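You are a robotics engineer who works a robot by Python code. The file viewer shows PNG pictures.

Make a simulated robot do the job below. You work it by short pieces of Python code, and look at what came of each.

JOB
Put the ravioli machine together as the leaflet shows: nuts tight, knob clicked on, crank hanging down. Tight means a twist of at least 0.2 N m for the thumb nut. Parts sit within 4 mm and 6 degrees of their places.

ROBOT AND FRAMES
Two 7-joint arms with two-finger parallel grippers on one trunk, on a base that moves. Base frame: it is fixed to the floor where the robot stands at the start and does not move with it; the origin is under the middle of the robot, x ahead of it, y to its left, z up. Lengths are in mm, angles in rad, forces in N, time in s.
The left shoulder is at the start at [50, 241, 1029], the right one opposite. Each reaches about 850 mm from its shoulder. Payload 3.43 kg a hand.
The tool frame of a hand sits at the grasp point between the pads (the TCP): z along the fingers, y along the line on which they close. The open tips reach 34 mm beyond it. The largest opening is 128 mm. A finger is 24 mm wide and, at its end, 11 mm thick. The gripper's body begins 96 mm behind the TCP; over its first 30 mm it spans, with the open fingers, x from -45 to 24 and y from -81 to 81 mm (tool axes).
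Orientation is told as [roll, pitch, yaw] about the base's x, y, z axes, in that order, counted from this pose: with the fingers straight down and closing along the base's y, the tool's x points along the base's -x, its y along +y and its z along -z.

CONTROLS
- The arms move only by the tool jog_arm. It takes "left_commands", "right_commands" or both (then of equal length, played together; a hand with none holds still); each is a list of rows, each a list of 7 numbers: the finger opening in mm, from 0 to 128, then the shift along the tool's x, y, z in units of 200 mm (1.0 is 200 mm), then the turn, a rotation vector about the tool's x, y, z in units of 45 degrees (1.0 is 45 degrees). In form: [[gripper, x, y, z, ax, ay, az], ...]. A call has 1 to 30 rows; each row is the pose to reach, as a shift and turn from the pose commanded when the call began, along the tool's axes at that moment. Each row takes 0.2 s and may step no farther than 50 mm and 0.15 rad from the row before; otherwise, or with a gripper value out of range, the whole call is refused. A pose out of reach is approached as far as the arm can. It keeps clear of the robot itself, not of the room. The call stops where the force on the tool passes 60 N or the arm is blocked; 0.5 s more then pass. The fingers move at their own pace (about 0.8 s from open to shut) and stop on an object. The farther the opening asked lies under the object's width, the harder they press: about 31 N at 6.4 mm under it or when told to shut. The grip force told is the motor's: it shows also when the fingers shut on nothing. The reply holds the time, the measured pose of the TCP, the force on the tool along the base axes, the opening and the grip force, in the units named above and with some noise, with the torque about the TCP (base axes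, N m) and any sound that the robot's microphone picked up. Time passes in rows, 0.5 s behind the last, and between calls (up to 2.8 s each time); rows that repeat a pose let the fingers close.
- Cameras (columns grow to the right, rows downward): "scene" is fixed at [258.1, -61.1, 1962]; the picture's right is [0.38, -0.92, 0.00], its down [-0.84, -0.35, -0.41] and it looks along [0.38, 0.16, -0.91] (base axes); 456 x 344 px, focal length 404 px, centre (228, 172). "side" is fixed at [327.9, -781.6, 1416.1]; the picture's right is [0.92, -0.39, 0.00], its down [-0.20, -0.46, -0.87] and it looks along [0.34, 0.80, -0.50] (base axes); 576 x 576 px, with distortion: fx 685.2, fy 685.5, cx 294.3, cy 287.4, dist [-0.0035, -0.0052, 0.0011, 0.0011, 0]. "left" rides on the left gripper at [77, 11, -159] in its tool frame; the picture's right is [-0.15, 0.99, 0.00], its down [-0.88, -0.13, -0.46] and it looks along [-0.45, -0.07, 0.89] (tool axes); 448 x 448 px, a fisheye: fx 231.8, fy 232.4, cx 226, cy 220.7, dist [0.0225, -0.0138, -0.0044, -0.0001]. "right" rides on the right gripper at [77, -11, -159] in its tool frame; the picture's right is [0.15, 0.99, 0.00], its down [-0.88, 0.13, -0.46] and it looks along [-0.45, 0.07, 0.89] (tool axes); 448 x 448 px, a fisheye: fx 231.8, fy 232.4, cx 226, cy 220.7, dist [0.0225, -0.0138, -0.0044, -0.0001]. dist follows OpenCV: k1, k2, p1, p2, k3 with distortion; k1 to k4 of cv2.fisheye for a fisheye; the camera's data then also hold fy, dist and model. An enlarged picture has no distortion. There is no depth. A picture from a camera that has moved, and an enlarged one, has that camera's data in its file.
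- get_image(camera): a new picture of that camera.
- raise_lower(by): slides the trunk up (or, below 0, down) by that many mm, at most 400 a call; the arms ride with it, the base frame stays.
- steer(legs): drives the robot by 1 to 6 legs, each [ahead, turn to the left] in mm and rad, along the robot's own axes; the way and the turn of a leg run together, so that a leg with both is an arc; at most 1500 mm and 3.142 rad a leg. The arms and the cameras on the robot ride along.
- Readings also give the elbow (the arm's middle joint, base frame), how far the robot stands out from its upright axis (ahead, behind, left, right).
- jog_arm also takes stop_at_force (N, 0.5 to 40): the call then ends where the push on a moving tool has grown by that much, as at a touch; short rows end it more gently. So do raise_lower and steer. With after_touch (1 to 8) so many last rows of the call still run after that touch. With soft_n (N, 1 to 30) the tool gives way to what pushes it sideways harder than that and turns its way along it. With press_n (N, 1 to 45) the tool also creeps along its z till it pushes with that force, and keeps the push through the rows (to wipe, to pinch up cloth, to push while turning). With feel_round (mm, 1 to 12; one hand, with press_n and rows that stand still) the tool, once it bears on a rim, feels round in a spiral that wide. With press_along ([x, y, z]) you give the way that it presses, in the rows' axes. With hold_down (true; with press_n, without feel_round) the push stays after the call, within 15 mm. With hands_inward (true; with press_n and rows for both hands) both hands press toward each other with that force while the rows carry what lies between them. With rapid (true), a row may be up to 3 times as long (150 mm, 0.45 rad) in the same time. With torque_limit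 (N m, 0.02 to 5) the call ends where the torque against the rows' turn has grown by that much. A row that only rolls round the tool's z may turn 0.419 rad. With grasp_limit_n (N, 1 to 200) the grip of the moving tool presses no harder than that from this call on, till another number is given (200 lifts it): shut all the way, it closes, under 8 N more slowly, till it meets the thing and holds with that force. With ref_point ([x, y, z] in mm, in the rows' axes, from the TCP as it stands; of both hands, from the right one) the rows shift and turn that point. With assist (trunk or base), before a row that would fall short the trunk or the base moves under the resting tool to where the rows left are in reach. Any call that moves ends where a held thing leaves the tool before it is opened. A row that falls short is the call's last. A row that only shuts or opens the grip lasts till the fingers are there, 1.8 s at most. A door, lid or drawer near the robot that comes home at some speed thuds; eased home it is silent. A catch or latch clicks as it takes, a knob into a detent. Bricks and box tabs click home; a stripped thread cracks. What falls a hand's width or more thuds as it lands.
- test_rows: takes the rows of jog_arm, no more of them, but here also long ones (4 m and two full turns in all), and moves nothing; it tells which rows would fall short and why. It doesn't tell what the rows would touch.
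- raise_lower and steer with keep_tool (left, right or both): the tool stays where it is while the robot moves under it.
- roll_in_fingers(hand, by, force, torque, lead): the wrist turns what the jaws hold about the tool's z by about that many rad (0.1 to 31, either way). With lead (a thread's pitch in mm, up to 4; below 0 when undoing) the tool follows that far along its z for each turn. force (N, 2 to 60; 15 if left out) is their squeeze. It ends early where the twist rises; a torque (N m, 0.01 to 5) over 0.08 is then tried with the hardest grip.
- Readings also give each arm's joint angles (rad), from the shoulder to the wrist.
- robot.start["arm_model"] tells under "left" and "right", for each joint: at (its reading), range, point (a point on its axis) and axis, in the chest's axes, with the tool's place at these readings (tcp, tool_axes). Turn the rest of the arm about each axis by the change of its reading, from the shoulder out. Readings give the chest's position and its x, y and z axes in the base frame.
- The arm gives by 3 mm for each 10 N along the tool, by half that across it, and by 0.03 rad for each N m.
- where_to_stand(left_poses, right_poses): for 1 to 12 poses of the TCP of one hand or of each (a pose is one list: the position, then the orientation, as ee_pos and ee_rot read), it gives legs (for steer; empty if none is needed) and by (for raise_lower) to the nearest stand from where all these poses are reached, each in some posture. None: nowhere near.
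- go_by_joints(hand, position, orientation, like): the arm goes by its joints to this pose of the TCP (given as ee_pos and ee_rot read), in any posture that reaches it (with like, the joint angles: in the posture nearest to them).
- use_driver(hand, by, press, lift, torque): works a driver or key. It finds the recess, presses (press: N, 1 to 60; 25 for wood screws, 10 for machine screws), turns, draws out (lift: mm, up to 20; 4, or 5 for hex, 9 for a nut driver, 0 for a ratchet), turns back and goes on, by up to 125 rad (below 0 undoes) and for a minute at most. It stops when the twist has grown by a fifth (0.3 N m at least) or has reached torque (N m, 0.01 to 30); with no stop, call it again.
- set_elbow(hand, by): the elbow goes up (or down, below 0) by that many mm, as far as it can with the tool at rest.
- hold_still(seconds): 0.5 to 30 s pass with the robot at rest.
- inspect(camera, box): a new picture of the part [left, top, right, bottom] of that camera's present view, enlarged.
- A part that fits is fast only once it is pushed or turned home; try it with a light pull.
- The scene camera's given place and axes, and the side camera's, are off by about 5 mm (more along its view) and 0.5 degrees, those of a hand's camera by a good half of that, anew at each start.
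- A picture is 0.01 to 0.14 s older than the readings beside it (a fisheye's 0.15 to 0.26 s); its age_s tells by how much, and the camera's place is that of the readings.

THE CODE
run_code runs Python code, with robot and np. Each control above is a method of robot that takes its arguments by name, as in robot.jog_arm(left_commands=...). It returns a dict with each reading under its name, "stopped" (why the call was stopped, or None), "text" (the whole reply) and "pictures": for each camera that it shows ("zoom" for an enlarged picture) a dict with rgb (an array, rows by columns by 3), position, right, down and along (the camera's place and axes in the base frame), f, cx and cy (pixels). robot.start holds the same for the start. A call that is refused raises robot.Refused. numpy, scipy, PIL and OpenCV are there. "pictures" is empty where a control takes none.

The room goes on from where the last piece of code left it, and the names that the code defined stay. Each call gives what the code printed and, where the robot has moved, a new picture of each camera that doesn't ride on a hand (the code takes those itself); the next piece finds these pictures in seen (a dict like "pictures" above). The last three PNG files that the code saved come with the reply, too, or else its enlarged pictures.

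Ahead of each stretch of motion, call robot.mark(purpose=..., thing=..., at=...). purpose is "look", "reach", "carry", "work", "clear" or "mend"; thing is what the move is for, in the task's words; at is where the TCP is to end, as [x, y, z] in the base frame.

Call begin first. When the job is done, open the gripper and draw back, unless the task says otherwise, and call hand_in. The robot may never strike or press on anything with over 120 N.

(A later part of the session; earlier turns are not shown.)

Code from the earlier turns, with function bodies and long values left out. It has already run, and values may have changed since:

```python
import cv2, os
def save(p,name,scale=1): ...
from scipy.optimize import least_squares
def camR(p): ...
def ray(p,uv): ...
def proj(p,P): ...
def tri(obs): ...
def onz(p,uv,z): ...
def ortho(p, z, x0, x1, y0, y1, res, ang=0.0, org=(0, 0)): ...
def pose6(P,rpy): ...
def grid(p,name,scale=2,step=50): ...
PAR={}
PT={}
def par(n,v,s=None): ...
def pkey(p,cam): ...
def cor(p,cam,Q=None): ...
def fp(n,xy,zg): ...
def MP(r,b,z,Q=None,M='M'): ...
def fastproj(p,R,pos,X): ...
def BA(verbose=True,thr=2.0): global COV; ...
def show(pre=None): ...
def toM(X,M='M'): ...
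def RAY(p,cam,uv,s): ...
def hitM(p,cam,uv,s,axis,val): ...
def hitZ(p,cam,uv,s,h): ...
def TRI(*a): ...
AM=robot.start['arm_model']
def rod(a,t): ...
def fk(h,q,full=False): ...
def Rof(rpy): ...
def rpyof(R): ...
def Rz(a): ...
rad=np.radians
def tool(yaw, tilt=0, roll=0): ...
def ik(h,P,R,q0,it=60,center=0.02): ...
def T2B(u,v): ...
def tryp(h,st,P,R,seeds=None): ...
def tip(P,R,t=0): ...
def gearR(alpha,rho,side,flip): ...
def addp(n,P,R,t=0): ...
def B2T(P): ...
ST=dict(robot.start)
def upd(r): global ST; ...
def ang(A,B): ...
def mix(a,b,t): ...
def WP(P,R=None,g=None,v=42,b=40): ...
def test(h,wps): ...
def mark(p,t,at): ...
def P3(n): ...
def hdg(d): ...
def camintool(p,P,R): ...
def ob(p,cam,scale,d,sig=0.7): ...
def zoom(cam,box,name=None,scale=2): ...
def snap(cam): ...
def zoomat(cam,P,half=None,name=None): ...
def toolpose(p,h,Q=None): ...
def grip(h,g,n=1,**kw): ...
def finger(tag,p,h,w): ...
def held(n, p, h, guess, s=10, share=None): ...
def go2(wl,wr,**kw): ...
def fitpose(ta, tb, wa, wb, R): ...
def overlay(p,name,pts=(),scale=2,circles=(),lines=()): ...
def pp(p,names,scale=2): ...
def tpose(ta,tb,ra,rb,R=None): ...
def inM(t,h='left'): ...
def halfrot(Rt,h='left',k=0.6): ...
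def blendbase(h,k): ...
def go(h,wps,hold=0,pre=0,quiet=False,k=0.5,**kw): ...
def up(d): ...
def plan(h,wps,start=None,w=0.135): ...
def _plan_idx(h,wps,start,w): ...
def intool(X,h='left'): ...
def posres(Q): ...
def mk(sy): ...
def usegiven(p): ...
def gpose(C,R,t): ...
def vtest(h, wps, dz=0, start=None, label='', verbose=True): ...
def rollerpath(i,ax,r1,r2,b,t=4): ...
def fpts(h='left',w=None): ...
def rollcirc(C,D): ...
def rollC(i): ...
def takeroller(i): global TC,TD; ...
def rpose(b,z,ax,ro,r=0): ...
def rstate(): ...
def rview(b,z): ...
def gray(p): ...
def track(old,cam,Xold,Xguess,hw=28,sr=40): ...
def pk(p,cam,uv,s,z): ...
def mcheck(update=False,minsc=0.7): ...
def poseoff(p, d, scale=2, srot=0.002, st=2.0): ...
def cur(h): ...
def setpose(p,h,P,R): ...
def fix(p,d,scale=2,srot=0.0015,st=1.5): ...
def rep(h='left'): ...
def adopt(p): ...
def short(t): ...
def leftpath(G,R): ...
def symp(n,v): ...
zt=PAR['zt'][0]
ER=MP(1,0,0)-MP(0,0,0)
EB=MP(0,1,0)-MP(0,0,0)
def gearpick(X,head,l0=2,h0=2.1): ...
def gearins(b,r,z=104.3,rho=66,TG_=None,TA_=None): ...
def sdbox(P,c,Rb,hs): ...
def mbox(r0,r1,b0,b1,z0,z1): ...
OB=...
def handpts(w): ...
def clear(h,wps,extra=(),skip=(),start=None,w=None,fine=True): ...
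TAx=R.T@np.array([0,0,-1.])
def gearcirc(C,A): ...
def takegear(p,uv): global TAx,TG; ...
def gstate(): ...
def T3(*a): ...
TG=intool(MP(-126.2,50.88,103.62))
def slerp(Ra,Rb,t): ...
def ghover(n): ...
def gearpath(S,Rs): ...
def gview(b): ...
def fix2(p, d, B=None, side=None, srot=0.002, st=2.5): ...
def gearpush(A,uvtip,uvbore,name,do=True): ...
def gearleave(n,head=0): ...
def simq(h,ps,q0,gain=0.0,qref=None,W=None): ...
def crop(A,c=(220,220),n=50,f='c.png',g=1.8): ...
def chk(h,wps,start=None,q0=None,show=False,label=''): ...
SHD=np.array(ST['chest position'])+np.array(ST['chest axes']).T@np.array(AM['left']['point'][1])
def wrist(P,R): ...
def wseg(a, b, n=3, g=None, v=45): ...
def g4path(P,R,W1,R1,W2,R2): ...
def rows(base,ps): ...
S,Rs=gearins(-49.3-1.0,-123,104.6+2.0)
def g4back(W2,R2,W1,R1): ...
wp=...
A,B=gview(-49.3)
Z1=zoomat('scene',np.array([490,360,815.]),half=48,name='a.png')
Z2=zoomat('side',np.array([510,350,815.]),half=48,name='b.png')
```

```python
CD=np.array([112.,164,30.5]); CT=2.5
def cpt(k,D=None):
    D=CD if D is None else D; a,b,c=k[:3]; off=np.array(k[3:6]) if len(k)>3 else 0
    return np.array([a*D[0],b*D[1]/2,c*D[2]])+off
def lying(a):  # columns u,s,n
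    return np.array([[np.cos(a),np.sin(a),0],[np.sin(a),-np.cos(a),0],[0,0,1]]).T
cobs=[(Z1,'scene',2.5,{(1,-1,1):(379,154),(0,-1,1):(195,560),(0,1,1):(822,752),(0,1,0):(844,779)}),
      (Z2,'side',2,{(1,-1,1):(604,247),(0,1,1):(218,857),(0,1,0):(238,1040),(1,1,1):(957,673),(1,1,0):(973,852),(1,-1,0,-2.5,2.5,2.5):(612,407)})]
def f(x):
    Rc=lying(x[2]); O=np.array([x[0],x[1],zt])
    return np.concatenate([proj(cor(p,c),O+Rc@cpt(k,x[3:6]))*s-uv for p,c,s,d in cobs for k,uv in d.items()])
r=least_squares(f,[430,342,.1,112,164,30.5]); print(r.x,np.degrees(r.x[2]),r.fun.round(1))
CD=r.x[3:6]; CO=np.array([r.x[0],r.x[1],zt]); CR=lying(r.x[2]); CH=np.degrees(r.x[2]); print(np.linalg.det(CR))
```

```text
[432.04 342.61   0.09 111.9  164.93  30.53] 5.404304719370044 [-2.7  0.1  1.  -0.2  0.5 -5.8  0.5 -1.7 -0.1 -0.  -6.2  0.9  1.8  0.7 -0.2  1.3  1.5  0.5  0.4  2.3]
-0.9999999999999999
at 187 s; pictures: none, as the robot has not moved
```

```python
OB['gears']=mbox(-101,-89,-66,68,88,121)
def upright(nh):
    n=np.array([np.cos(rad(nh)),np.sin(rad(nh)),0]); u=np.array([0,0,1.]); return np.array([u,np.cross(u,n),n]).T
def covpts(O,Rc,P,R):
    g=[(a,b,c) for a in np.linspace(0,1,5) for b in np.linspace(-1,1,7) for c in (0,1)]
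    return np.array([list(R.T@(O+Rc@cpt(k)-P))+[0] for k in g])
ALC=25
Rg=tool(CH+180,ALC); corner=CO+CR@np.array([62+2,-(CD[1]/2-1.25),5.5]); G=corner-Rg@np.array([11.8,0,35.2]); print(G)
P,R=cur('left'); a=(wrist(P-ER*42+EB*12+up(12),R),R); W1=np.array([580,250,1125.]); R1=tool(160,-18); Hv=G-Rg[:,2]*48
wp=[WP(P-ER*24,R,g=36,v=14,b=8),WP(a[0]+236*R[:,2],R,g=36,v=30,b=20)]+wseg(a,(W1,R1),4,g=26)+wseg((W1,R1),(wrist(Hv+up(15),Rg),Rg),3)[:-1]+[WP(Hv+up(15),Rg,v=40,b=10),WP(Hv,Rg,v=20)]
clear('left',wp); q1=chk('left',wp+[WP(G,Rg)],show=True,label='to pick'); r=test('left',wp+[WP(G,Rg)])
TO=Rg.T@(CO-G); TR=Rg.T@CR; CE=covpts(CO,CR,G,Rg)
def covhand(O,Rc): 
    R=Rc@np.linalg.inv(TR); return O-R@TO,R
for nh,O in [(210,(565,345)),(200,(555,340)),(186,(545,340))]:
    O=np.array([*O,zt]); Rc=upright(nh); S,Rs=covhand(O,Rc)
    w2=[WP(G+up(25),Rg,v=25,b=15)]+[WP((G*(1-t)+S*t)+up(25+25*np.sin(np.pi*t)),slerp(Rg,Rs,t),v=40,b=100) for t in (.25,.5,.75)]+[WP(S+up(14),Rs,v=30,b=5),WP(S+up(4),Rs,v=10)]
    clear('left',w2,extra=CE,start=(G,Rg),w=3,skip=('cover',)); q2=chk('left',w2,start=(G,Rg),q0=q1,label='stand %d'%nh)
```

```text
[492.27 429.89 840.84]
  clearance {'frame': (10.8, 0.0, (-6, -19, 28)), 'shafts': (4.6, 0.0, (-6, 19, 28)), 'rack': (27.1, 0.0, (16, 68, -104)), 'hopper': (32.2, 0.9, (6, -19, 28)), 'cover': (21.0, 0.99, (6, 19, 28)), 'gears': (-1.0, 0.0, (-6, 19, 28))}
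to pick 33 rows; joint margins [0.08 0.   1.31 0.23 0.19 0.93 1.11] err 32.7 max dq 0.35 q_end [-1.07  2.33 -1.15  1.46 -2.66 -0.95  1.89] elb [ 602.  201. 1238.] links {}
    [-0.91  1.88  0.08  2.19 -2.41 -0.56 -1.6 ] [ 531.  285. 1191.] [610.  94. 972.]
    [-0.4   1.9  -0.49  2.23 -2.35 -0.67 -1.51] [ 497.  296. 1228.] [594. 141. 989.]
    [-0.24  1.99 -0.66  2.25 -2.03 -0.69 -1.4 ] [ 487.  291. 1257.] [ 589.  158. 1008.]
    [-0.15  2.09 -0.77  2.27 -1.75 -0.67 -1.24] [ 476.  282. 1287.] [ 584.  173. 1028.]
    [-0.11  2.2  -0.84  2.28 -1.53 -0.6  -1.02] [ 468.  268. 1316.] [ 581.  187. 1049.]
    [-0.09  2.3  -0.89  2.29 -1.38 -0.49 -0.75] [ 460.  250. 1343.] [ 578.  202. 1071.]
    [-0.04  2.38 -0.94  2.27 -1.4  -0.29 -0.35] [ 447.  237. 1363.] [ 577.  216. 1093.]
    [-0.19  2.56 -0.97  2.25 -1.81 -0.29  0.47] [ 471.  188. 1392.] [ 577.  232. 1114.]
    [-0.4   2.57 -1.06  2.13 -2.27 -0.46  1.24] [ 518.  171. 1375.] [ 572.  276. 1098.]
    [-0.7   2.57 -1.19  1.81 -2.56 -0.76  1.65] [ 574.  155. 1335.] [ 595.  360. 1116.]
    [-1.01  2.41 -1.25  1.44 -2.68 -1.07  1.89] [ 604.  184. 1261.] [ 612.  441. 1105.]
33 rows: every row is in reach
  clearance {'table': (4.0, 0.97, (-44, -1, 67)), 'hopper': (26.4, 0.11, (58, -1, 20))}
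stand 210 15 rows; joint margins [0.1  0.   0.18 0.16 0.2  1.04 1.12] err 246.1 max dq 0.33 q_end [ 1.47  2.57 -2.39  2.28 -2.34 -0.22  0.22] elb [ 172.  277. 1159.] links {}
  clearance {'table': (4.0, 0.97, (-44, -1, 67)), 'hopper': (26.4, 0.11, (58, -1, 20))}
stand 200 14 rows; joint margins [0.11 0.   0.1  0.4  0.2  1.04 1.13] err 36.2 max dq 0.25 q_end [ 1.1   2.56 -2.46  2.03 -1.69 -0.76  0.01] elb [ 192.  271. 1250.] links {}
  clearance {'table': (4.0, 0.97, (-44, -1, 67)), 'hopper': (25.4, 0.12, (58, -1, 20))}
stand 186 14 rows; joint margins [0.11 0.09 0.12 0.59 0.2  1.04 1.13] err 0.1 max dq 0.19 q_end [ 1.08  2.46 -2.45  1.79 -2.07 -0.88  0.35] elb [ 218.  289. 1245.] links {}
at 187 s; pictures: scene, side
```

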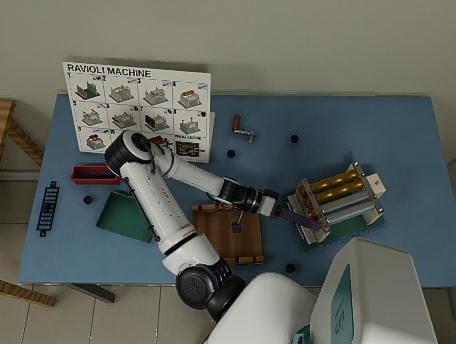

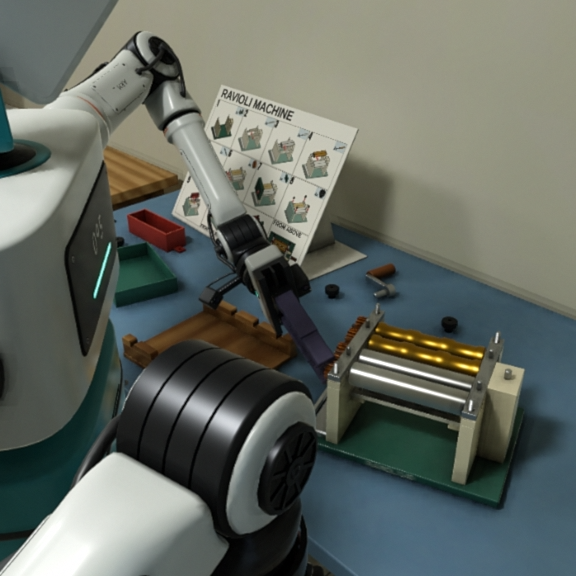

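```python
import time
_K={}
for h in ('left','right'):
    m=AM[h]; ax=[np.array(a,float)/np.linalg.norm(a) for a in m['axis']]; K=[np.array([[0,-a[2],a[1]],[a[2],0,-a[0]],[-a[1],a[0],0]]) for a in ax]
    _K[h]=(np.array(m['point'],float),np.array(ax),K,[k@k for k in K],np.array(m['at']),np.array(m['tcp'],float),np.array(m['tool_axes']).T)
I3=np.eye(3)
def fkf(h,q):
    pt,ax,K,K2,at,tcp,ta=_K[h]; R=I3; t=np.zeros(3); pts=np.empty((7,3)); axs=np.empty((7,3)); s=np.sin(q-at); c=1-np.cos(q-at)
    for i in range(7):
        pts[i]=R@pt[i]+t; axs[i]=R@ax[i]; R=R@(I3+s[i]*K[i]+c[i]*K2[i]); t=pts[i]-R@pt[i]
    return R@tcp+t,R@ta,pts,axs
def simq(h,ps,q0,it=4,c=None,Rb=None):
    c=np.array(ST['chest position']) if c is None else c; Rb=np.array(ST['chest axes']).T if Rb is None else Rb; rg=np.array(AM[h]['range']); q=np.array(q0,float); out=[]
    for P,R,*_ in ps:
        Pc=Rb.T@(P-c); Rc=Rb.T@R
        for k in range(it):
            p,r,pts,ax=fkf(h,q); e=np.concatenate([(Pc-p)/300,cv2.Rodrigues(Rc@r.T)[0].ravel()]); d=(p-pts)/300
            J=np.vstack([ax[:,1]*d[:,2]-ax[:,2]*d[:,1],ax[:,2]*d[:,0]-ax[:,0]*d[:,2],ax[:,0]*d[:,1]-ax[:,1]*d[:,0],ax.T])
            dq=J.T@np.linalg.solve(J@J.T+1e-4*np.eye(6),e); q=np.clip(q+dq*min(1,.3/max(abs(dq).max(),1e-9)),rg[:,0],rg[:,1])
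        out.append((q.copy(),pts@Rb.T+c))
    return out
def quick(start,wps,w=0.135):
    ps=[]; P,R=start
    for q in wps:
        R2=R if q['R'] is None else q['R']; rv=cv2.Rodrigues(R2@R.T)[0].ravel(); n=max(np.linalg.norm(q['P']-P)/45,np.linalg.norm(rv)/w); k=max(1,int(np.ceil(n)))
        ps+=[(P+(q['P']-P)*t,cv2.Rodrigues(rv*t)[0]@R,n/k) for t in np.arange(1,k+1)/k]; P,R=q['P'],R2
    return ps
def score(h,start,q0,wps,mm=0.3):
    ps=quick(start,wps); o=simq(h,ps,q0,3); Q=np.array([q for q,_ in o]); rg=np.array(AM[h]['range'])
    m=np.minimum(Q-rg[:,0],rg[:,1]-Q); dq=abs(np.diff(np.vstack([q0,Q]),axis=0)).max(1)
    return sum(p[2] for p in ps)+40*(np.maximum(0,mm-m)**2).sum()/mm*1+30*np.maximum(0,dq-.25).sum(),Q
def search(fun,x0,sig,T=25,seed=0):
    rs=np.random.RandomState(seed); x=np.array(x0,float); best=fun(x); t0=time.time(); s=1; n=0
    while time.time()-t0<T:
        y=x+rs.randn(len(x))*np.array(sig)*s*rs.choice([.3,1]); v=fun(y); n+=1
        if v<best: x,best=y,v
        s=max(.15,1-(time.time()-t0)/T)
    print('search',n,'evals, best %.1f'%best,x.round(1)); return x
q0=np.array(ST['left_joint angles'])
def topick(x):
    W1=x[:3]; R1=tool(*x[3:6])
    return [WP(P-ER*24,R,g=36,v=14,b=8),WP(a[0]+236*R[:,2],R,g=36,v=30,b=20)]+wseg(a,(W1,R1),4,g=26)+wseg((W1,R1),(wrist(Hv+up(15),Rg),Rg),3)[:-1]+[WP(Hv+up(15),Rg,v=40,b=10),WP(Hv,Rg,v=20)]
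def tostand(nh,O,G,Rg):
    O=np.array([*O,zt]); Rc=upright(nh); S,Rs=covhand(O,Rc)
    return [WP(G+up(25),Rg,v=25,b=15)]+[WP((G*(1-t)+S*t)+up(25+25*np.sin(np.pi*t)),slerp(Rg,Rs,t),v=40,b=100) for t in (.25,.5,.75)]+[WP(S+up(14),Rs,v=30,b=5),WP(S+up(4),Rs,v=10)]
def fun(x):
    s,Q=score('left',(P,R),q0,topick(x)+[WP(G,Rg)])
    low=min(tip(w['P'],w['R'])[2] for w in topick(x)[2:-2])
    return s+(50 if Q[-1][5]<0 else 0)+max(0,865-low)*.5
x=search(fun,[570,250,1130,170,-15,0],[25,30,15,10,8,8])
wp=topick(x); clear('left',wp); q1=chk('left',wp+[WP(G,Rg)],show=True,label='to pick'); r=test('left',wp+[WP(G,Rg)])
for nh,O in [(210,(600,345)),(200,(575,340)),(186,(545,340)),(186,(590,320)),(170,(580,320))]:
    w2=tostand(nh,O,G,Rg); clear('left',w2,extra=CE,start=(G,Rg),w=3,skip=('cover',)); q2=chk('left',w2,start=(G,Rg),q0=q1,label='stand %d'%nh)
```

```text
search 761 evals, best 30.9 [ 665.3  253.2 1080.8  130.3  -11.9   13.6]
  clearance {'leaflet': (-8.7, 0.63, (6, -19, 10)), 'frame': (10.8, 0.0, (-6, -19, 28)), 'shafts': (4.7, 0.0, (-6, 19, 28)), 'rack': (27.1, 0.0, (16, 68, -104)), 'table': (20.6, 0.68, (-6, 19, 28)), 'hopper': (3.5, 0.88, (6, -19, 28)), 'cover': (20.1, 0.9, (-6, 19, 28)), 'small': (10.0, 0.53, (-6, 19, 28)), 'gears': (-0.9, 0.0, (-6, 19, 28))}
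to pick 32 rows; joint margins [0.24 0.33 1.36 0.29 0.4  0.89 1.4 ] err 0.1 max dq 0.31 q_end [-0.16  2.09 -1.21  1.46 -0.62  0.99 -0.53] elb [ 471.  286. 1283.] links {}
    [-0.91  1.87  0.08  2.19 -2.41 -0.56 -1.6 ] [ 530.  285. 1191.] [610.  95. 972.]
    [-0.41  1.9  -0.47  2.21 -2.36 -0.65 -1.5 ] [ 498.  296. 1227.] [599. 142. 989.]
    [-0.28  1.96 -0.59  2.18 -2.05 -0.58 -1.38] [ 490.  293. 1249.] [ 609.  163. 1005.]
    [-0.21  2.03 -0.66  2.15 -1.78 -0.46 -1.24] [ 484.  287. 1269.] [ 618.  182. 1022.]
    [-0.18  2.1  -0.69  2.1  -1.53 -0.31 -1.09] [ 481.  278. 1289.] [ 629.  200. 1040.]
    [-0.18  2.17 -0.7   2.05 -1.33 -0.11 -0.91] [ 481.  267. 1307.] [ 641.  218. 1057.]
    [-0.17  2.21 -0.72  1.98 -1.16  0.14 -0.75] [ 478.  262. 1317.] [ 654.  238. 1074.]
    [-0.12  2.22 -0.81  1.88 -0.98  0.42 -0.67] [ 469.  263. 1321.] [ 657.  277. 1087.]
    [-0.07  2.23 -0.98  1.75 -0.81  0.68 -0.65] [ 458.  266. 1325.] [ 641.  338. 1098.]
    [-0.1   2.22 -1.1   1.58 -0.67  0.95 -0.6 ] [ 461.  267. 1322.] [ 624.  401. 1108.]
    [-0.15  2.13 -1.19  1.45 -0.61  1.05 -0.53] [ 470.  281. 1294.] [ 601.  440. 1076.]
32 rows: every row is in reach
  clearance {'table': (4.0, 0.97, (-44, -1, 67)), 'hopper': (16.9, 0.97, (-44, -1, 67))}
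stand 210 15 rows; joint margins [1.   0.   0.18 0.26 1.69 1.   2.2 ] err 76.7 max dq 0.22 q_end [ 1.23  2.57 -2.39  2.19 -1.17 -0.65 -0.48] elb [ 181.  274. 1217.] links {}
  clearance {'table': (4.0, 0.97, (-44, -1, 67)), 'hopper': (24.1, 0.14, (58, -1, 20))}
stand 200 14 rows; joint margins [1.   0.   0.35 0.31 2.25 1.   1.29] err 243.8 max dq 0.21 q_end [ 1.66  2.57 -2.22  2.2  -0.5   0.28 -1.71] elb [ 176.  278. 1115.] links {}
  clearance {'table': (4.0, 0.97, (-44, -1, 67)), 'hopper': (25.4, 0.12, (58, -1, 20))}
stand 186 14 rows; joint margins [1.   0.   0.34 0.57 2.25 1.   0.84] err 144.1 max dq 0.22 q_end [ 1.49  2.57 -2.23  1.84  0.14  0.56 -2.16] elb [ 174.  279. 1154.] links {}
  clearance {'table': (4.0, 0.97, (-44, -1, 67)), 'hopper': (12.1, 0.88, (-19, -1, 55))}
stand 186 14 rows; joint margins [1.   0.   0.39 0.51 2.25 1.   1.08] err 134.9 max dq 0.20 q_end [ 1.6   2.57 -2.17  1.94 -0.13  0.4  -1.92] elb [ 175.  279. 1128.] links {}
  clearance {'table': (4.0, 0.97, (-44, -1, 67)), 'hopper': (9.5, 0.97, (-6, -8, 28))}
stand 170 15 rows; joint margins [1.   0.   0.43 0.72 2.25 1.   1.09] err 39.9 max dq 0.16 q_end [ 1.62  2.57 -2.14  1.61 -0.16  0.77 -1.91] elb [ 176.  279. 1125.] links {}
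at 187 s; pictures: scene, side
```

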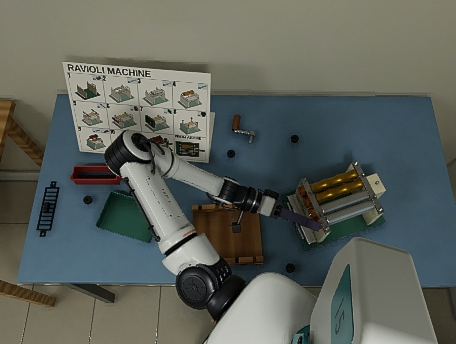

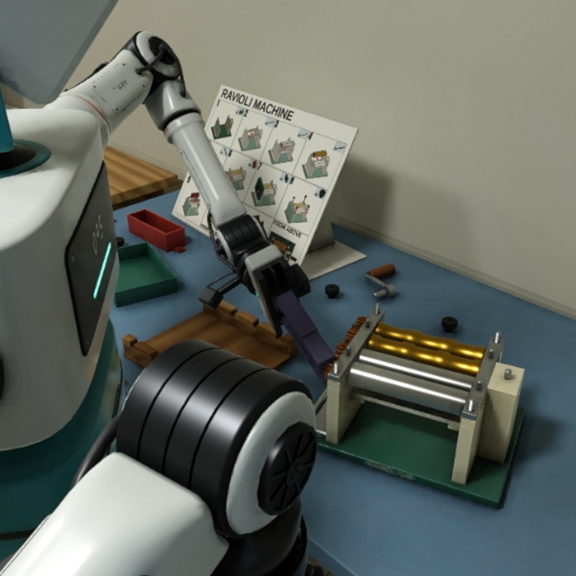

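```python
def simq(h,ps,q0,it=4,c=None,Rb=None):
    c=np.array(ST['chest position']) if c is None else c; Rb=np.array(ST['chest axes']).T if Rb is None else Rb; rg=np.array(AM[h]['range']); q=np.array(q0,float); out=[]
    for P,R,*_ in ps:
        Pc=Rb.T@(P-c); Rc=Rb.T@R
        for k in range(it):
            p,r,pts,ax=fkf(h,q); e=np.concatenate([(Pc-p)/300,cv2.Rodrigues(Rc@r.T)[0].ravel()]); d=(p-pts)/300
            J=np.vstack([ax[:,1]*d[:,2]-ax[:,2]*d[:,1],ax[:,2]*d[:,0]-ax[:,0]*d[:,2],ax[:,0]*d[:,1]-ax[:,1]*d[:,0],ax.T])
            dq=J.T@np.linalg.solve(J@J.T+1e-4*np.eye(6),e)
            bad=((q>=rg[:,1]-1e-6)&(dq>0))|((q<=rg[:,0]+1e-6)&(dq<0))
            if bad.any(): J=J*(~bad); dq=J.T@np.linalg.solve(J@J.T+1e-4*np.eye(6),e)
            q=np.clip(q+dq*min(1,.3/max(abs(dq).max(),1e-9)),rg[:,0],rg[:,1])
        out.append((q.copy(),pts@Rb.T+c))
    return out
def setpick(al,side=-1):
    global Rg,G,TO,TR,CE,Hv
    Rg=tool(CH+180,al); corner=CO+CR@np.array([62+al*.1,side*(CD[1]/2-1.25),5.5]); G=corner-Rg@np.array([11.8,0,35.2]); TO=Rg.T@(CO-G); TR=Rg.T@CR; CE=covpts(CO,CR,G,Rg); Hv=G-Rg[:,2]*48
def chain(nh,O):
    w2=tostand(nh,O,G,Rg); S,Rs=w2[-1]['P'],w2[-1]['R']; Rc=upright(nh); O=np.array([*O,zt])
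    T=O+Rc@np.array([CD[0]+35.3-9,0,CD[2]/2]); Rt=tool(nh-90)
    b=S-Rs[:,2]*45+up(10)
    w3=[WP(b,Rs,v=30,b=20)]+wseg((wrist(b,Rs),Rs),(wrist(T+up(40),Rt),Rt),4)+[WP(T,Rt)]
    I=MP(-104.7,0,12.1+CD[0]+35.3-9); Ri=tool(np.degrees(PAR['M'][2])+270)
    mid=(T+I)/2; v=mid[:2]-SHD[:2]; mid[:2]=SHD[:2]+v/np.linalg.norm(v)*max(np.linalg.norm(v),310)
    w4=[WP(T+up(55),Rt),WP(mid+up(50),slerp(Rt,Ri,.5),b=100),WP(I+up(30)-ER*30,Ri),WP(I,Ri)]
    return w2,w3,w4
def mrg(h,start,q0,wps):
    ps=quick(start,wps); o=simq(h,ps,q0); Q=np.array([q for q,_ in o]); rg=np.array(AM[h]['range']); m=np.minimum(Q-rg[:,0],rg[:,1]-Q).min(0)
    c=np.array(ST['chest position']); Rb=np.array(ST['chest axes']).T; err=max(np.linalg.norm(Rb@fkf(h,q)[0]+c-p[0]) for q,p in zip(Q,ps))
    return '%2d rows j%d %.2f err %.0f dq %.2f q %s elb %s'%(sum(p[2] for p in ps),m.argmin()+1,m.min(),err,abs(np.diff(Q,axis=0)).max(),Q[-1].round(1),o[-1][1][3].round()),Q[-1]
for al in (25,40):
  setpick(al); s,qp=mrg('left',(wp[-1]['P'],wp[-1]['R']),q1,[WP(G,Rg)]); print('lean',al,s)
  for nh,O in [(186,(560,330)),(170,(600,300)),(186,(780,35)),(200,(790,40)),(160,(640,290))]:
    q=qp; st=(G,Rg); print(' ',nh,O)
    for w in chain(nh,O):
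        s,q=mrg('left',st,q,w); st=(w[-1]['P'],w[-1]['R']); print('      ',s)
```

```text
lean 25  1 rows j2 0.44 err 0 dq 0.05 q [-0.2  2.1 -1.2  1.5 -0.6  1.  -0.5] elb [ 471.  286. 1283.]
  186 (560, 330)
       12 rows j2 0.00 err 0 dq 0.57 q [ 1.2  2.6 -2.4  1.8  0.9  0.7 -2.7] elb [ 188.  276. 1229.]
       15 rows j2 0.00 err 31 dq 1.20 q [ 0.7  2.4 -1.3  2.  -1.1  1.  -1.6] elb [ 292.  275. 1326.]
       18 rows j2 0.00 err 0 dq 0.22 q [-0.8  2.6  0.7  2.  -1.1  1.   2.1] elb [ 593.  121. 1331.]
  170 (600, 300)
       12 rows j2 0.00 err 0 dq 0.30 q [ 1.5  2.6 -2.2  1.7  0.1  0.7 -2.1] elb [ 176.  280. 1159.]
       15 rows j2 0.00 err 0 dq 0.18 q [ 0.2  2.5 -1.1  2.  -0.7  0.8 -2. ] elb [ 379.  235. 1381.]
       20 rows j2 0.00 err 0 dq 0.21 q [-0.8  2.6  0.7  2.  -1.1  1.   2.1] elb [ 593.  121. 1331.]
  186 (780, 35)
       12 rows j4 0.00 err 9 dq 0.29 q [-0.5  1.7 -0.5  2.4 -0.4 -1.3 -1. ] elb [ 480.  315. 1166.]
       15 rows j3 0.00 err 84 dq 1.11 q [ 2.4  0.9 -2.6  2.2  1.5 -1.1 -3. ] elb [ 578.  206. 1280.]
       18 rows j3 0.00 err 83 dq 0.67 q [ 1.5  0.8 -1.4  2.   1.6 -1.7 -0.9] elb [ 638.  166. 1143.]
  200 (790, 40)
       12 rows j2 0.00 err 29 dq 0.90 q [-0.1  1.3 -0.6  2.5 -0.4 -1.6 -1.3] elb [ 449.  310. 1051.]
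       15 rows j4 0.00 err 28 dq 0.88 q [ 2.   1.3 -2.   2.   1.5 -1.5 -3. ] elb [ 532.  279. 1214.]
       16 rows j7 0.00 err 59 dq 0.60 q [ 1.6  0.8 -1.5  2.   1.6 -1.7 -0.9] elb [ 637.  168. 1155.]
  160 (640, 290)
       12 rows j2 0.12 err 0 dq 0.18 q [ 1.7  2.4 -2.1  1.5 -0.3  0.8 -1.8] elb [ 210.  299. 1110.]
       15 rows j2 0.04 err 0 dq 0.10 q [ 0.6  2.2 -1.   1.9 -1.2  1.1 -1.8] elb [ 350.  305. 1292.]
       21 rows j2 0.00 err 0 dq 0.21 q [-0.8  2.6  0.7  2.  -1.1  1.   2.1] elb [ 593.  121. 1331.]
lean 40  1 rows j2 0.52 err 0 dq 0.20 q [-0.4  1.9 -0.8  1.2 -0.8  1.4 -0.4] elb [ 497.  296. 1227.]
  186 (560, 330)
       12 rows j2 0.00 err 0 dq 0.49 q [ 0.9  2.5 -2.2  1.9  0.9  0.5 -2.5] elb [ 220.  270. 1287.]
       15 rows j2 0.00 err 42 dq 1.20 q [ 0.6  2.4 -1.3  2.  -1.1  1.  -1.6] elb [ 297.  272. 1333.]
       18 rows j2 0.00 err 0 dq 0.22 q [-0.8  2.6  0.7  2.  -1.1  1.   2.1] elb [ 593.  121. 1331.]
  170 (600, 300)
       12 rows j2 0.00 err 0 dq 0.18 q [ 1.4  2.6 -2.   1.8 -0.4  0.6 -1.5] elb [ 182.  281. 1192.]
       15 rows j2 0.00 err 0 dq 0.32 q [ 0.2  2.5 -1.1  2.  -0.7  0.8 -2. ] elb [ 379.  235. 1381.]
       20 rows j2 0.00 err 0 dq 0.21 q [-0.8  2.6  0.7  2.  -1.1  1.   2.1] elb [ 593.  121. 1331.]
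  186 (780, 35)
       12 rows j2 0.00 err 19 dq 0.85 q [-0.5  2.2 -0.4  2.5 -0.1 -1.  -0.6] elb [ 540.  232. 1300.]
       15 rows j2 0.00 err 139 dq 0.70 q [-0.   2.3 -0.2  2.1  1.7 -0.8 -3. ] elb [ 458.  287. 1291.]
       18 rows j7 0.00 err 143 dq 1.14 q [-1.1  2.4  1.2  2.   1.8 -1.4 -0.9] elb [ 624.  162. 1243.]
  200 (790, 40)
       12 rows j2 0.00 err 36 dq 1.20 q [ 1.8  1.5 -2.3  2.5 -2.9  1.5  1.9] elb [ 482.  314. 1138.]
       15 rows j4 0.00 err 41 dq 0.20 q [ 1.7  1.2 -1.7  1.8 -1.5  1.6 -0.3] elb [ 571.  255. 1169.]
       16 rows j6 0.30 err 0 dq 0.16 q [ 1.8  0.8 -1.7  2.  -1.4  1.5  2.2] elb [ 632.  168. 1201.]
  160 (640, 290)
       12 rows j2 0.21 err 0 dq 0.19 q [ 1.3  2.3 -1.9  1.7 -0.3  0.7 -1.6] elb [ 238.  313. 1190.]
       15 rows j2 0.11 err 0 dq 0.10 q [ 0.5  2.2 -1.   1.9 -1.1  1.1 -1.8] elb [ 357.  296. 1308.]
       21 rows j2 0.00 err 0 dq 0.21 q [-0.8  2.6  0.7  2.  -1.1  1.   2.1] elb [ 593.  121. 1331.]
at 187 s; pictures: none, as the robot has not moved
```

```python
def swivels(h,P,R,q0,c=None,n=14,step=0.15):
    # postures for one pose, walking the null space both ways
    c=np.array(ST['chest position']) if c is None else c; Rb=np.array(ST['chest axes']).T; rg=np.array(AM[h]['range']); out=[]
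    q00=simq(h,[(P,R)]*3,q0,c=c)[-1][0]
    for sg in (1,-1):
        q=q00.copy(); prev=None
        for i in range(n):
            p,r,pts,ax=fkf(h,q); J=np.vstack([np.cross(ax,p-pts).T/300,ax.T]); v=np.linalg.svd(J)[2][-1]
            v=v*np.sign(v[2])*sg if prev is None else v*np.sign(v@prev); prev=v
            q=q+v*step
            if (q<rg[:,0]).any() or (q>rg[:,1]).any(): break
            q,pts=simq(h,[(P,R)],q,c=c)[-1]; out.append((pts[3][2],q.copy(),pts[3]))
    return sorted(out,key=lambda t:-t[0])
def mnum(h,start,q0,wps,c=None):
    ps=quick(start,wps); o=simq(h,ps,q0,c=c); Q=np.array([q for q,_ in o]); rg=np.array(AM[h]['range']); m=np.minimum(Q-rg[:,0],rg[:,1]-Q).min(0)
    return m,abs(np.diff(np.vstack([q0,Q]),axis=0)).max(),sum(p[2] for p in ps),Q[-1],min(p[3][2] for _,p in o)
res=[]
for al in (25,32,40):
  setpick(al); qp=mrg('left',(wp[-1]['P'],wp[-1]['R']),q1,[WP(G,Rg)])[1]; sw=swivels('left',G,Rg,qp,n=16)
  for ez in (1200,1130,1060,1000):
    z,qs,el=min(sw,key=lambda t:abs(t[0]-ez))
    for nh,O in [(200,(590,330)),(186,(560,330)),(186,(600,300)),(172,(610,300)),(160,(625,290))]:
        q=qs; st=(G,Rg); M=[];DQ=[];N=0;EZ=[]
        for w in chain(nh,O):
            m,dq,n,q,e=mnum('left',st,q,w); st=(w[-1]['P'],w[-1]['R']); M.append(m); DQ.append(dq); N+=n; EZ.append(e)
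        M=np.array(M); res.append((M.min(),al,round(z),nh,O,np.unravel_index(M.argmin(),M.shape),round(max(DQ),2),round(N),round(min(EZ)),qs.round(1),q.round(1)))
for r_ in sorted(res,key=lambda t:-t[0])[:22]: print('%.2f'%r_[0],*r_[1:5],'leg%d j%d'%(r_[5][0],r_[5][1]+1),*r_[6:])
```

```text
0.00 25 1200 200 (590, 330) leg0 j2 1.2 45 1207 [ 1.1  2.  -1.7  1.5 -1.4  1.5 -0.2] [-0.8  2.6  0.7  2.  -1.1  1.   2.1]
0.00 25 1200 186 (560, 330) leg0 j2 1.2 47 1202 [ 1.1  2.  -1.7  1.5 -1.4  1.5 -0.2] [-0.8  2.6  0.7  2.  -1.1  1.   2.1]
0.00 25 1200 186 (600, 300) leg0 j2 0.7 47 1203 [ 1.1  2.  -1.7  1.5 -1.4  1.5 -0.2] [-0.8  2.6  0.7  2.  -1.1  1.   2.1]
0.00 25 1200 172 (610, 300) leg2 j2 0.41 49 1159 [ 1.1  2.  -1.7  1.5 -1.4  1.5 -0.2] [-0.8  2.6  0.7  2.  -1.1  1.   2.1]
0.00 25 1200 160 (625, 290) leg2 j2 0.24 50 1066 [ 1.1  2.  -1.7  1.5 -1.4  1.5 -0.2] [-0.8  2.6  0.7  2.  -1.1  1.   2.1]
0.00 25 1130 200 (590, 330) leg0 j2 1.2 45 1101 [ 1.7  2.1 -1.9  1.5 -1.7  1.7 -0.2] [-0.8  2.6  0.7  2.  -1.1  1.   2.1]
0.00 25 1130 186 (560, 330) leg0 j2 1.2 47 1094 [ 1.7  2.1 -1.9  1.5 -1.7  1.7 -0.2] [-0.8  2.6  0.7  2.  -1.1  1.   2.1]
0.00 25 1130 186 (600, 300) leg0 j2 0.86 47 1084 [ 1.7  2.1 -1.9  1.5 -1.7  1.7 -0.2] [-0.8  2.6  0.7  2.  -1.1  1.   2.1]
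0.00 25 1130 172 (610, 300) leg0 j2 0.58 49 1067 [ 1.7  2.1 -1.9  1.5 -1.7  1.7 -0.2] [-0.8  2.6  0.7  2.  -1.1  1.   2.1]
0.00 25 1130 160 (625, 290) leg2 j2 0.33 50 1050 [ 1.7  2.1 -1.9  1.5 -1.7  1.7 -0.2] [-0.8  2.6  0.7  2.  -1.1  1.   2.1]
0.00 25 1130 200 (590, 330) leg0 j2 1.2 45 1101 [ 1.7  2.1 -1.9  1.5 -1.7  1.7 -0.2] [-0.8  2.6  0.7  2.  -1.1  1.   2.1]
0.00 25 1130 186 (560, 330) leg0 j2 1.2 47 1094 [ 1.7  2.1 -1.9  1.5 -1.7  1.7 -0.2] [-0.8  2.6  0.7  2.  -1.1  1.   2.1]
0.00 25 1130 186 (600, 300) leg0 j2 0.86 47 1084 [ 1.7  2.1 -1.9  1.5 -1.7  1.7 -0.2] [-0.8  2.6  0.7  2.  -1.1  1.   2.1]
0.00 25 1130 172 (610, 300) leg0 j2 0.58 49 1067 [ 1.7  2.1 -1.9  1.5 -1.7  1.7 -0.2] [-0.8  2.6  0.7  2.  -1.1  1.   2.1]
0.00 25 1130 160 (625, 290) leg2 j2 0.33 50 1050 [ 1.7  2.1 -1.9  1.5 -1.7  1.7 -0.2] [-0.8  2.6  0.7  2.  -1.1  1.   2.1]
0.00 25 1130 200 (590, 330) leg0 j2 1.2 45 1101 [ 1.7  2.1 -1.9  1.5 -1.7  1.7 -0.2] [-0.8  2.6  0.7  2.  -1.1  1.   2.1]
0.00 25 1130 186 (560, 330) leg0 j2 1.2 47 1094 [ 1.7  2.1 -1.9  1.5 -1.7  1.7 -0.2] [-0.8  2.6  0.7  2.  -1.1  1.   2.1]
0.00 25 1130 186 (600, 300) leg0 j2 0.86 47 1084 [ 1.7  2.1 -1.9  1.5 -1.7  1.7 -0.2] [-0.8  2.6  0.7  2.  -1.1  1.   2.1]
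0.00 25 1130 172 (610, 300) leg0 j2 0.58 49 1067 [ 1.7  2.1 -1.9  1.5 -1.7  1.7 -0.2] [-0.8  2.6  0.7  2.  -1.1  1.   2.1]
0.00 25 1130 160 (625, 290) leg2 j2 0.33 50 1050 [ 1.7  2.1 -1.9  1.5 -1.7  1.7 -0.2] [-0.8  2.6  0.7  2.  -1.1  1.   2.1]
0.00 32 1200 200 (590, 330) leg0 j2 1.2 45 1208 [ 0.9  1.9 -1.6  1.3 -1.3  1.5 -0.2] [-0.8  2.6  0.7  2.  -1.1  1.   2.1]
0.00 32 1200 186 (560, 330) leg0 j2 1.14 46 1208 [ 0.9  1.9 -1.6  1.3 -1.3  1.5 -0.2] [-0.8  2.6  0.7  2.  -1.1  1.   2.1]
at 187 s; pictures: none, as the robot has not moved
```

```python
def clr(ps,names,w=30,extra=None,need=25):
    hp=handpts(w) if extra is None else np.vstack([handpts(w),extra]); W=np.concatenate([p[0]+hp[:,:3]@p[1].T for p in ps]); rr=np.tile(hp[:,3],len(ps))
    return sum(max(0,need-(sdbox(W,*OB[n])-rr).min()) for n in names)
setpick(40)
Hv=G+up(50)+np.array([10,0,0])
def topick(x):
    W1=x[:3]; R1=tool(*x[3:6])
    return [WP(P-ER*24,R,g=36,v=14,b=8),WP(a[0]+236*R[:,2],R,g=36,v=30,b=20)]+wseg(a,(W1,R1),4,g=26)+wseg((W1,R1),(wrist(Hv+up(25),Rg),Rg),3)[:-1]+[WP(Hv+up(25),Rg,v=40,b=15),WP(Hv,Rg,v=20)]
def fun(x):
    w=topick(x); s,Q=score('left',(P,R),q0,w+[WP(G,Rg)])
    return s+(50 if Q[-1][5]<0 else 0)+clr(quick((P,R),w)[3:],['leaflet','hopper','table','small','rack'],need=30)
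x=search(fun,[600,250,1130,140,-12,5],[25,30,15,10,8,8])
wp=topick(x); clear('left',wp+[WP(G,Rg)]); q1=chk('left',wp+[WP(G,Rg)],show=True,label='to pick'); r=test('left',wp+[WP(G,Rg)])
q=q1; st=(G,Rg)
for w,ex in zip(chain(160,(622,292)),(CE,(),())):
    clear('left',w,extra=ex,start=st,w=26,skip=('cover',)); s,q=mrg('left',st,q,w); st=(w[-1]['P'],w[-1]['R']); print('      ',s)
```

```text
search 656 evals, best 36.6 [ 608.1  252.2 1135.5  136.    -1.4    6.1]
  clearance {'leaflet': (23.1, 0.99, (85, 11, -168)), 'frame': (10.8, 0.0, (-6, -19, 28)), 'shafts': (4.6, 0.0, (-6, 19, 28)), 'rack': (27.1, 0.0, (16, 68, -104)), 'table': (8.7, 0.99, (6, 19, 28)), 'hopper': (31.4, 0.99, (4, -22, -30)), 'cover': (-21.7, 0.99, (6, 19, 28)), 'small': (32.8, 0.48, (-6, 19, 28)), 'gears': (-1.0, 0.0, (-6, 19, 28))}
to pick 34 rows; joint margins [0.24 0.21 1.56 0.26 0.4  0.55 1.4 ] err 0.1 max dq 0.32 q_end [-0.35  1.9  -0.85  1.2  -0.86  1.39 -0.39] elb [ 489.  301. 1224.] links {}
    [-0.91  1.88  0.08  2.19 -2.41 -0.56 -1.6 ] [ 531.  285. 1191.] [610.  94. 972.]
    [-0.39  1.91 -0.5   2.23 -2.35 -0.64 -1.53] [ 497.  295. 1231.] [594. 141. 991.]
    [-0.23  2.01 -0.67  2.24 -2.03 -0.57 -1.44] [ 485.  289. 1263.] [ 593.  160. 1014.]
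    [-0.13  2.11 -0.76  2.26 -1.74 -0.47 -1.32] [ 474.  279. 1294.] [ 593.  176. 1038.]
    [-0.1   2.23 -0.81  2.25 -1.5  -0.34 -1.15] [ 466.  262. 1325.] [ 594.  192. 1062.]
    [-0.07  2.33 -0.85  2.23 -1.42 -0.15 -0.87] [ 455.  246. 1349.] [ 596.  208. 1087.]
    [ 0.18  2.28 -0.94  2.2  -1.36  0.29 -0.7 ] [ 410.  270. 1339.] [ 601.  224. 1111.]
    [ 0.17  2.35 -0.95  2.14 -1.15  0.54 -0.62] [ 406.  257. 1355.] [ 606.  245. 1131.]
    [ 0.09  2.32 -0.99  1.94 -0.99  0.8  -0.58] [ 423.  258. 1349.] [ 622.  298. 1127.]
    [-0.04  2.23 -1.01  1.66 -0.87  1.08 -0.53] [ 453.  268. 1325.] [ 643.  365. 1113.]
    [-0.23  2.09 -0.96  1.31 -0.78  1.42 -0.46] [ 483.  281. 1283.] [ 663.  433. 1097.]
    [-0.35  1.9  -0.85  1.2  -0.86  1.39 -0.39] [ 489.  301. 1224.] [ 655.  445. 1019.]
34 rows: every row is in reach
  clearance {'leaflet': (27.0, 0.0, (85, 11, -168)), 'rack': (30.7, 0.97, (-35, 164, 82)), 'table': (4.0, 0.97, (-35, -1, 82)), 'hopper': (15.8, 0.14, (50, -1, 10))}
       12 rows j2 0.15 err 0 dq 0.18 q [ 1.4  2.4 -2.   1.7 -0.4  0.7 -1.6] elb [ 222.  306. 1184.]
  clearance {}
       15 rows j2 0.06 err 0 dq 0.10 q [ 0.6  2.3 -1.1  2.  -1.1  1.1 -1.9] elb [ 339.  296. 1307.]
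  clearance {'frame': (-9.3, 0.98, (6, 19, 28)), 'shafts': (8.7, 0.98, (-6, 19, 28)), 'gears': (-2.5, 0.98, (-6, 19, 28))}
       21 rows j2 0.00 err 0 dq 0.21 q [-0.8  2.6  0.7  2.  -1.1  1.   2.1] elb [ 593.  121. 1331.]
at 187 s; pictures: scene, side
```

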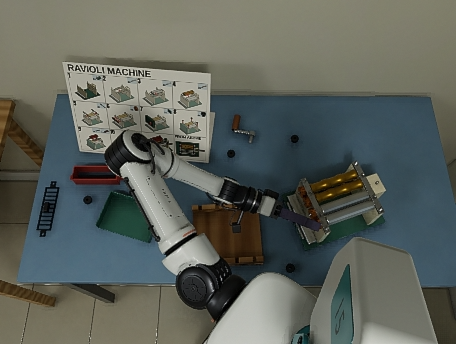

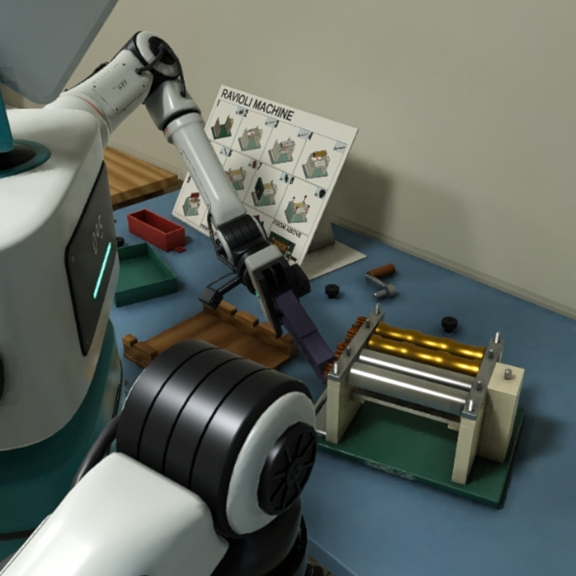

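```python
mark('clear','fourth gear',wp[0]['P']); grip('left',36)
mark('reach','cover',G)
r=go('left',wp,hold=1)
def covlines(O,Rc):
    c=lambda *k:O+Rc@cpt(k)
    return [[c(0,-1,1),c(1,-1,1),c(1,1,1),c(0,1,1),c(0,1,0),c(0,-1,0),c(0,-1,1)],[c(0,-1,0),c(1,-1,0),c(1,1,0),c(0,1,0)],[c(1,-1,0),c(1,-1,1)],[c(1,1,0),c(1,1,1)]]
A=zoomat('left',CO+CR@cpt((.5,-.8,1)),half=90); overlay(A,'a.png',lines=covlines(CO,CR))
B=zoomat('side',MP(-95,0,104),half=48,name='b.png')
C=zoomat('scene',MP(-60,0,104),half=45,name='c.png')
```

```text
t=187.3 | pos [ 633.03 -138.82  912.33] rpy [-73.93 -18.22  -0.54] F [-0.8  0.7  0.2] T [ 0.   -0.03 -0.02] w 35.6 gf 0.1 
   q [-0.95  1.9   0.13  2.18 -2.38 -0.55 -1.59] elb [ 536.   280.5 1192.1] chest z 1149.3
   read-given [-1.05 -1.15 -0.65] [2.   1.62 1.39]
t=192.3 | pos [671.21 227.51 894.48] rpy [-13.91   9.31 119.33] F [-0.3  0.5  0. ] T [ 0.01  0.02 -0.02] w 25.5 gf 0.0 
   q [-0.23  2.56 -0.89  2.17 -2.88 -0.17  1.13] elb [ 479.4  182.2 1389.6] chest z 1147.4
   > left hand out of reach, approached as far as the arm can: row 4 (row 4: joint 2, 5 at its end (1 is at the shoulder); short by 11.0 mm and 0.07 rad)
   read-given [-0.42 -0.22  0.05] [-1.24  0.59  0.31]
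   err [ 157.58 -203.45    5.97] [-11.14 -52.94 -65.22]
at 192 s; pictures: scene, side, a.png, b.png, c.png
```

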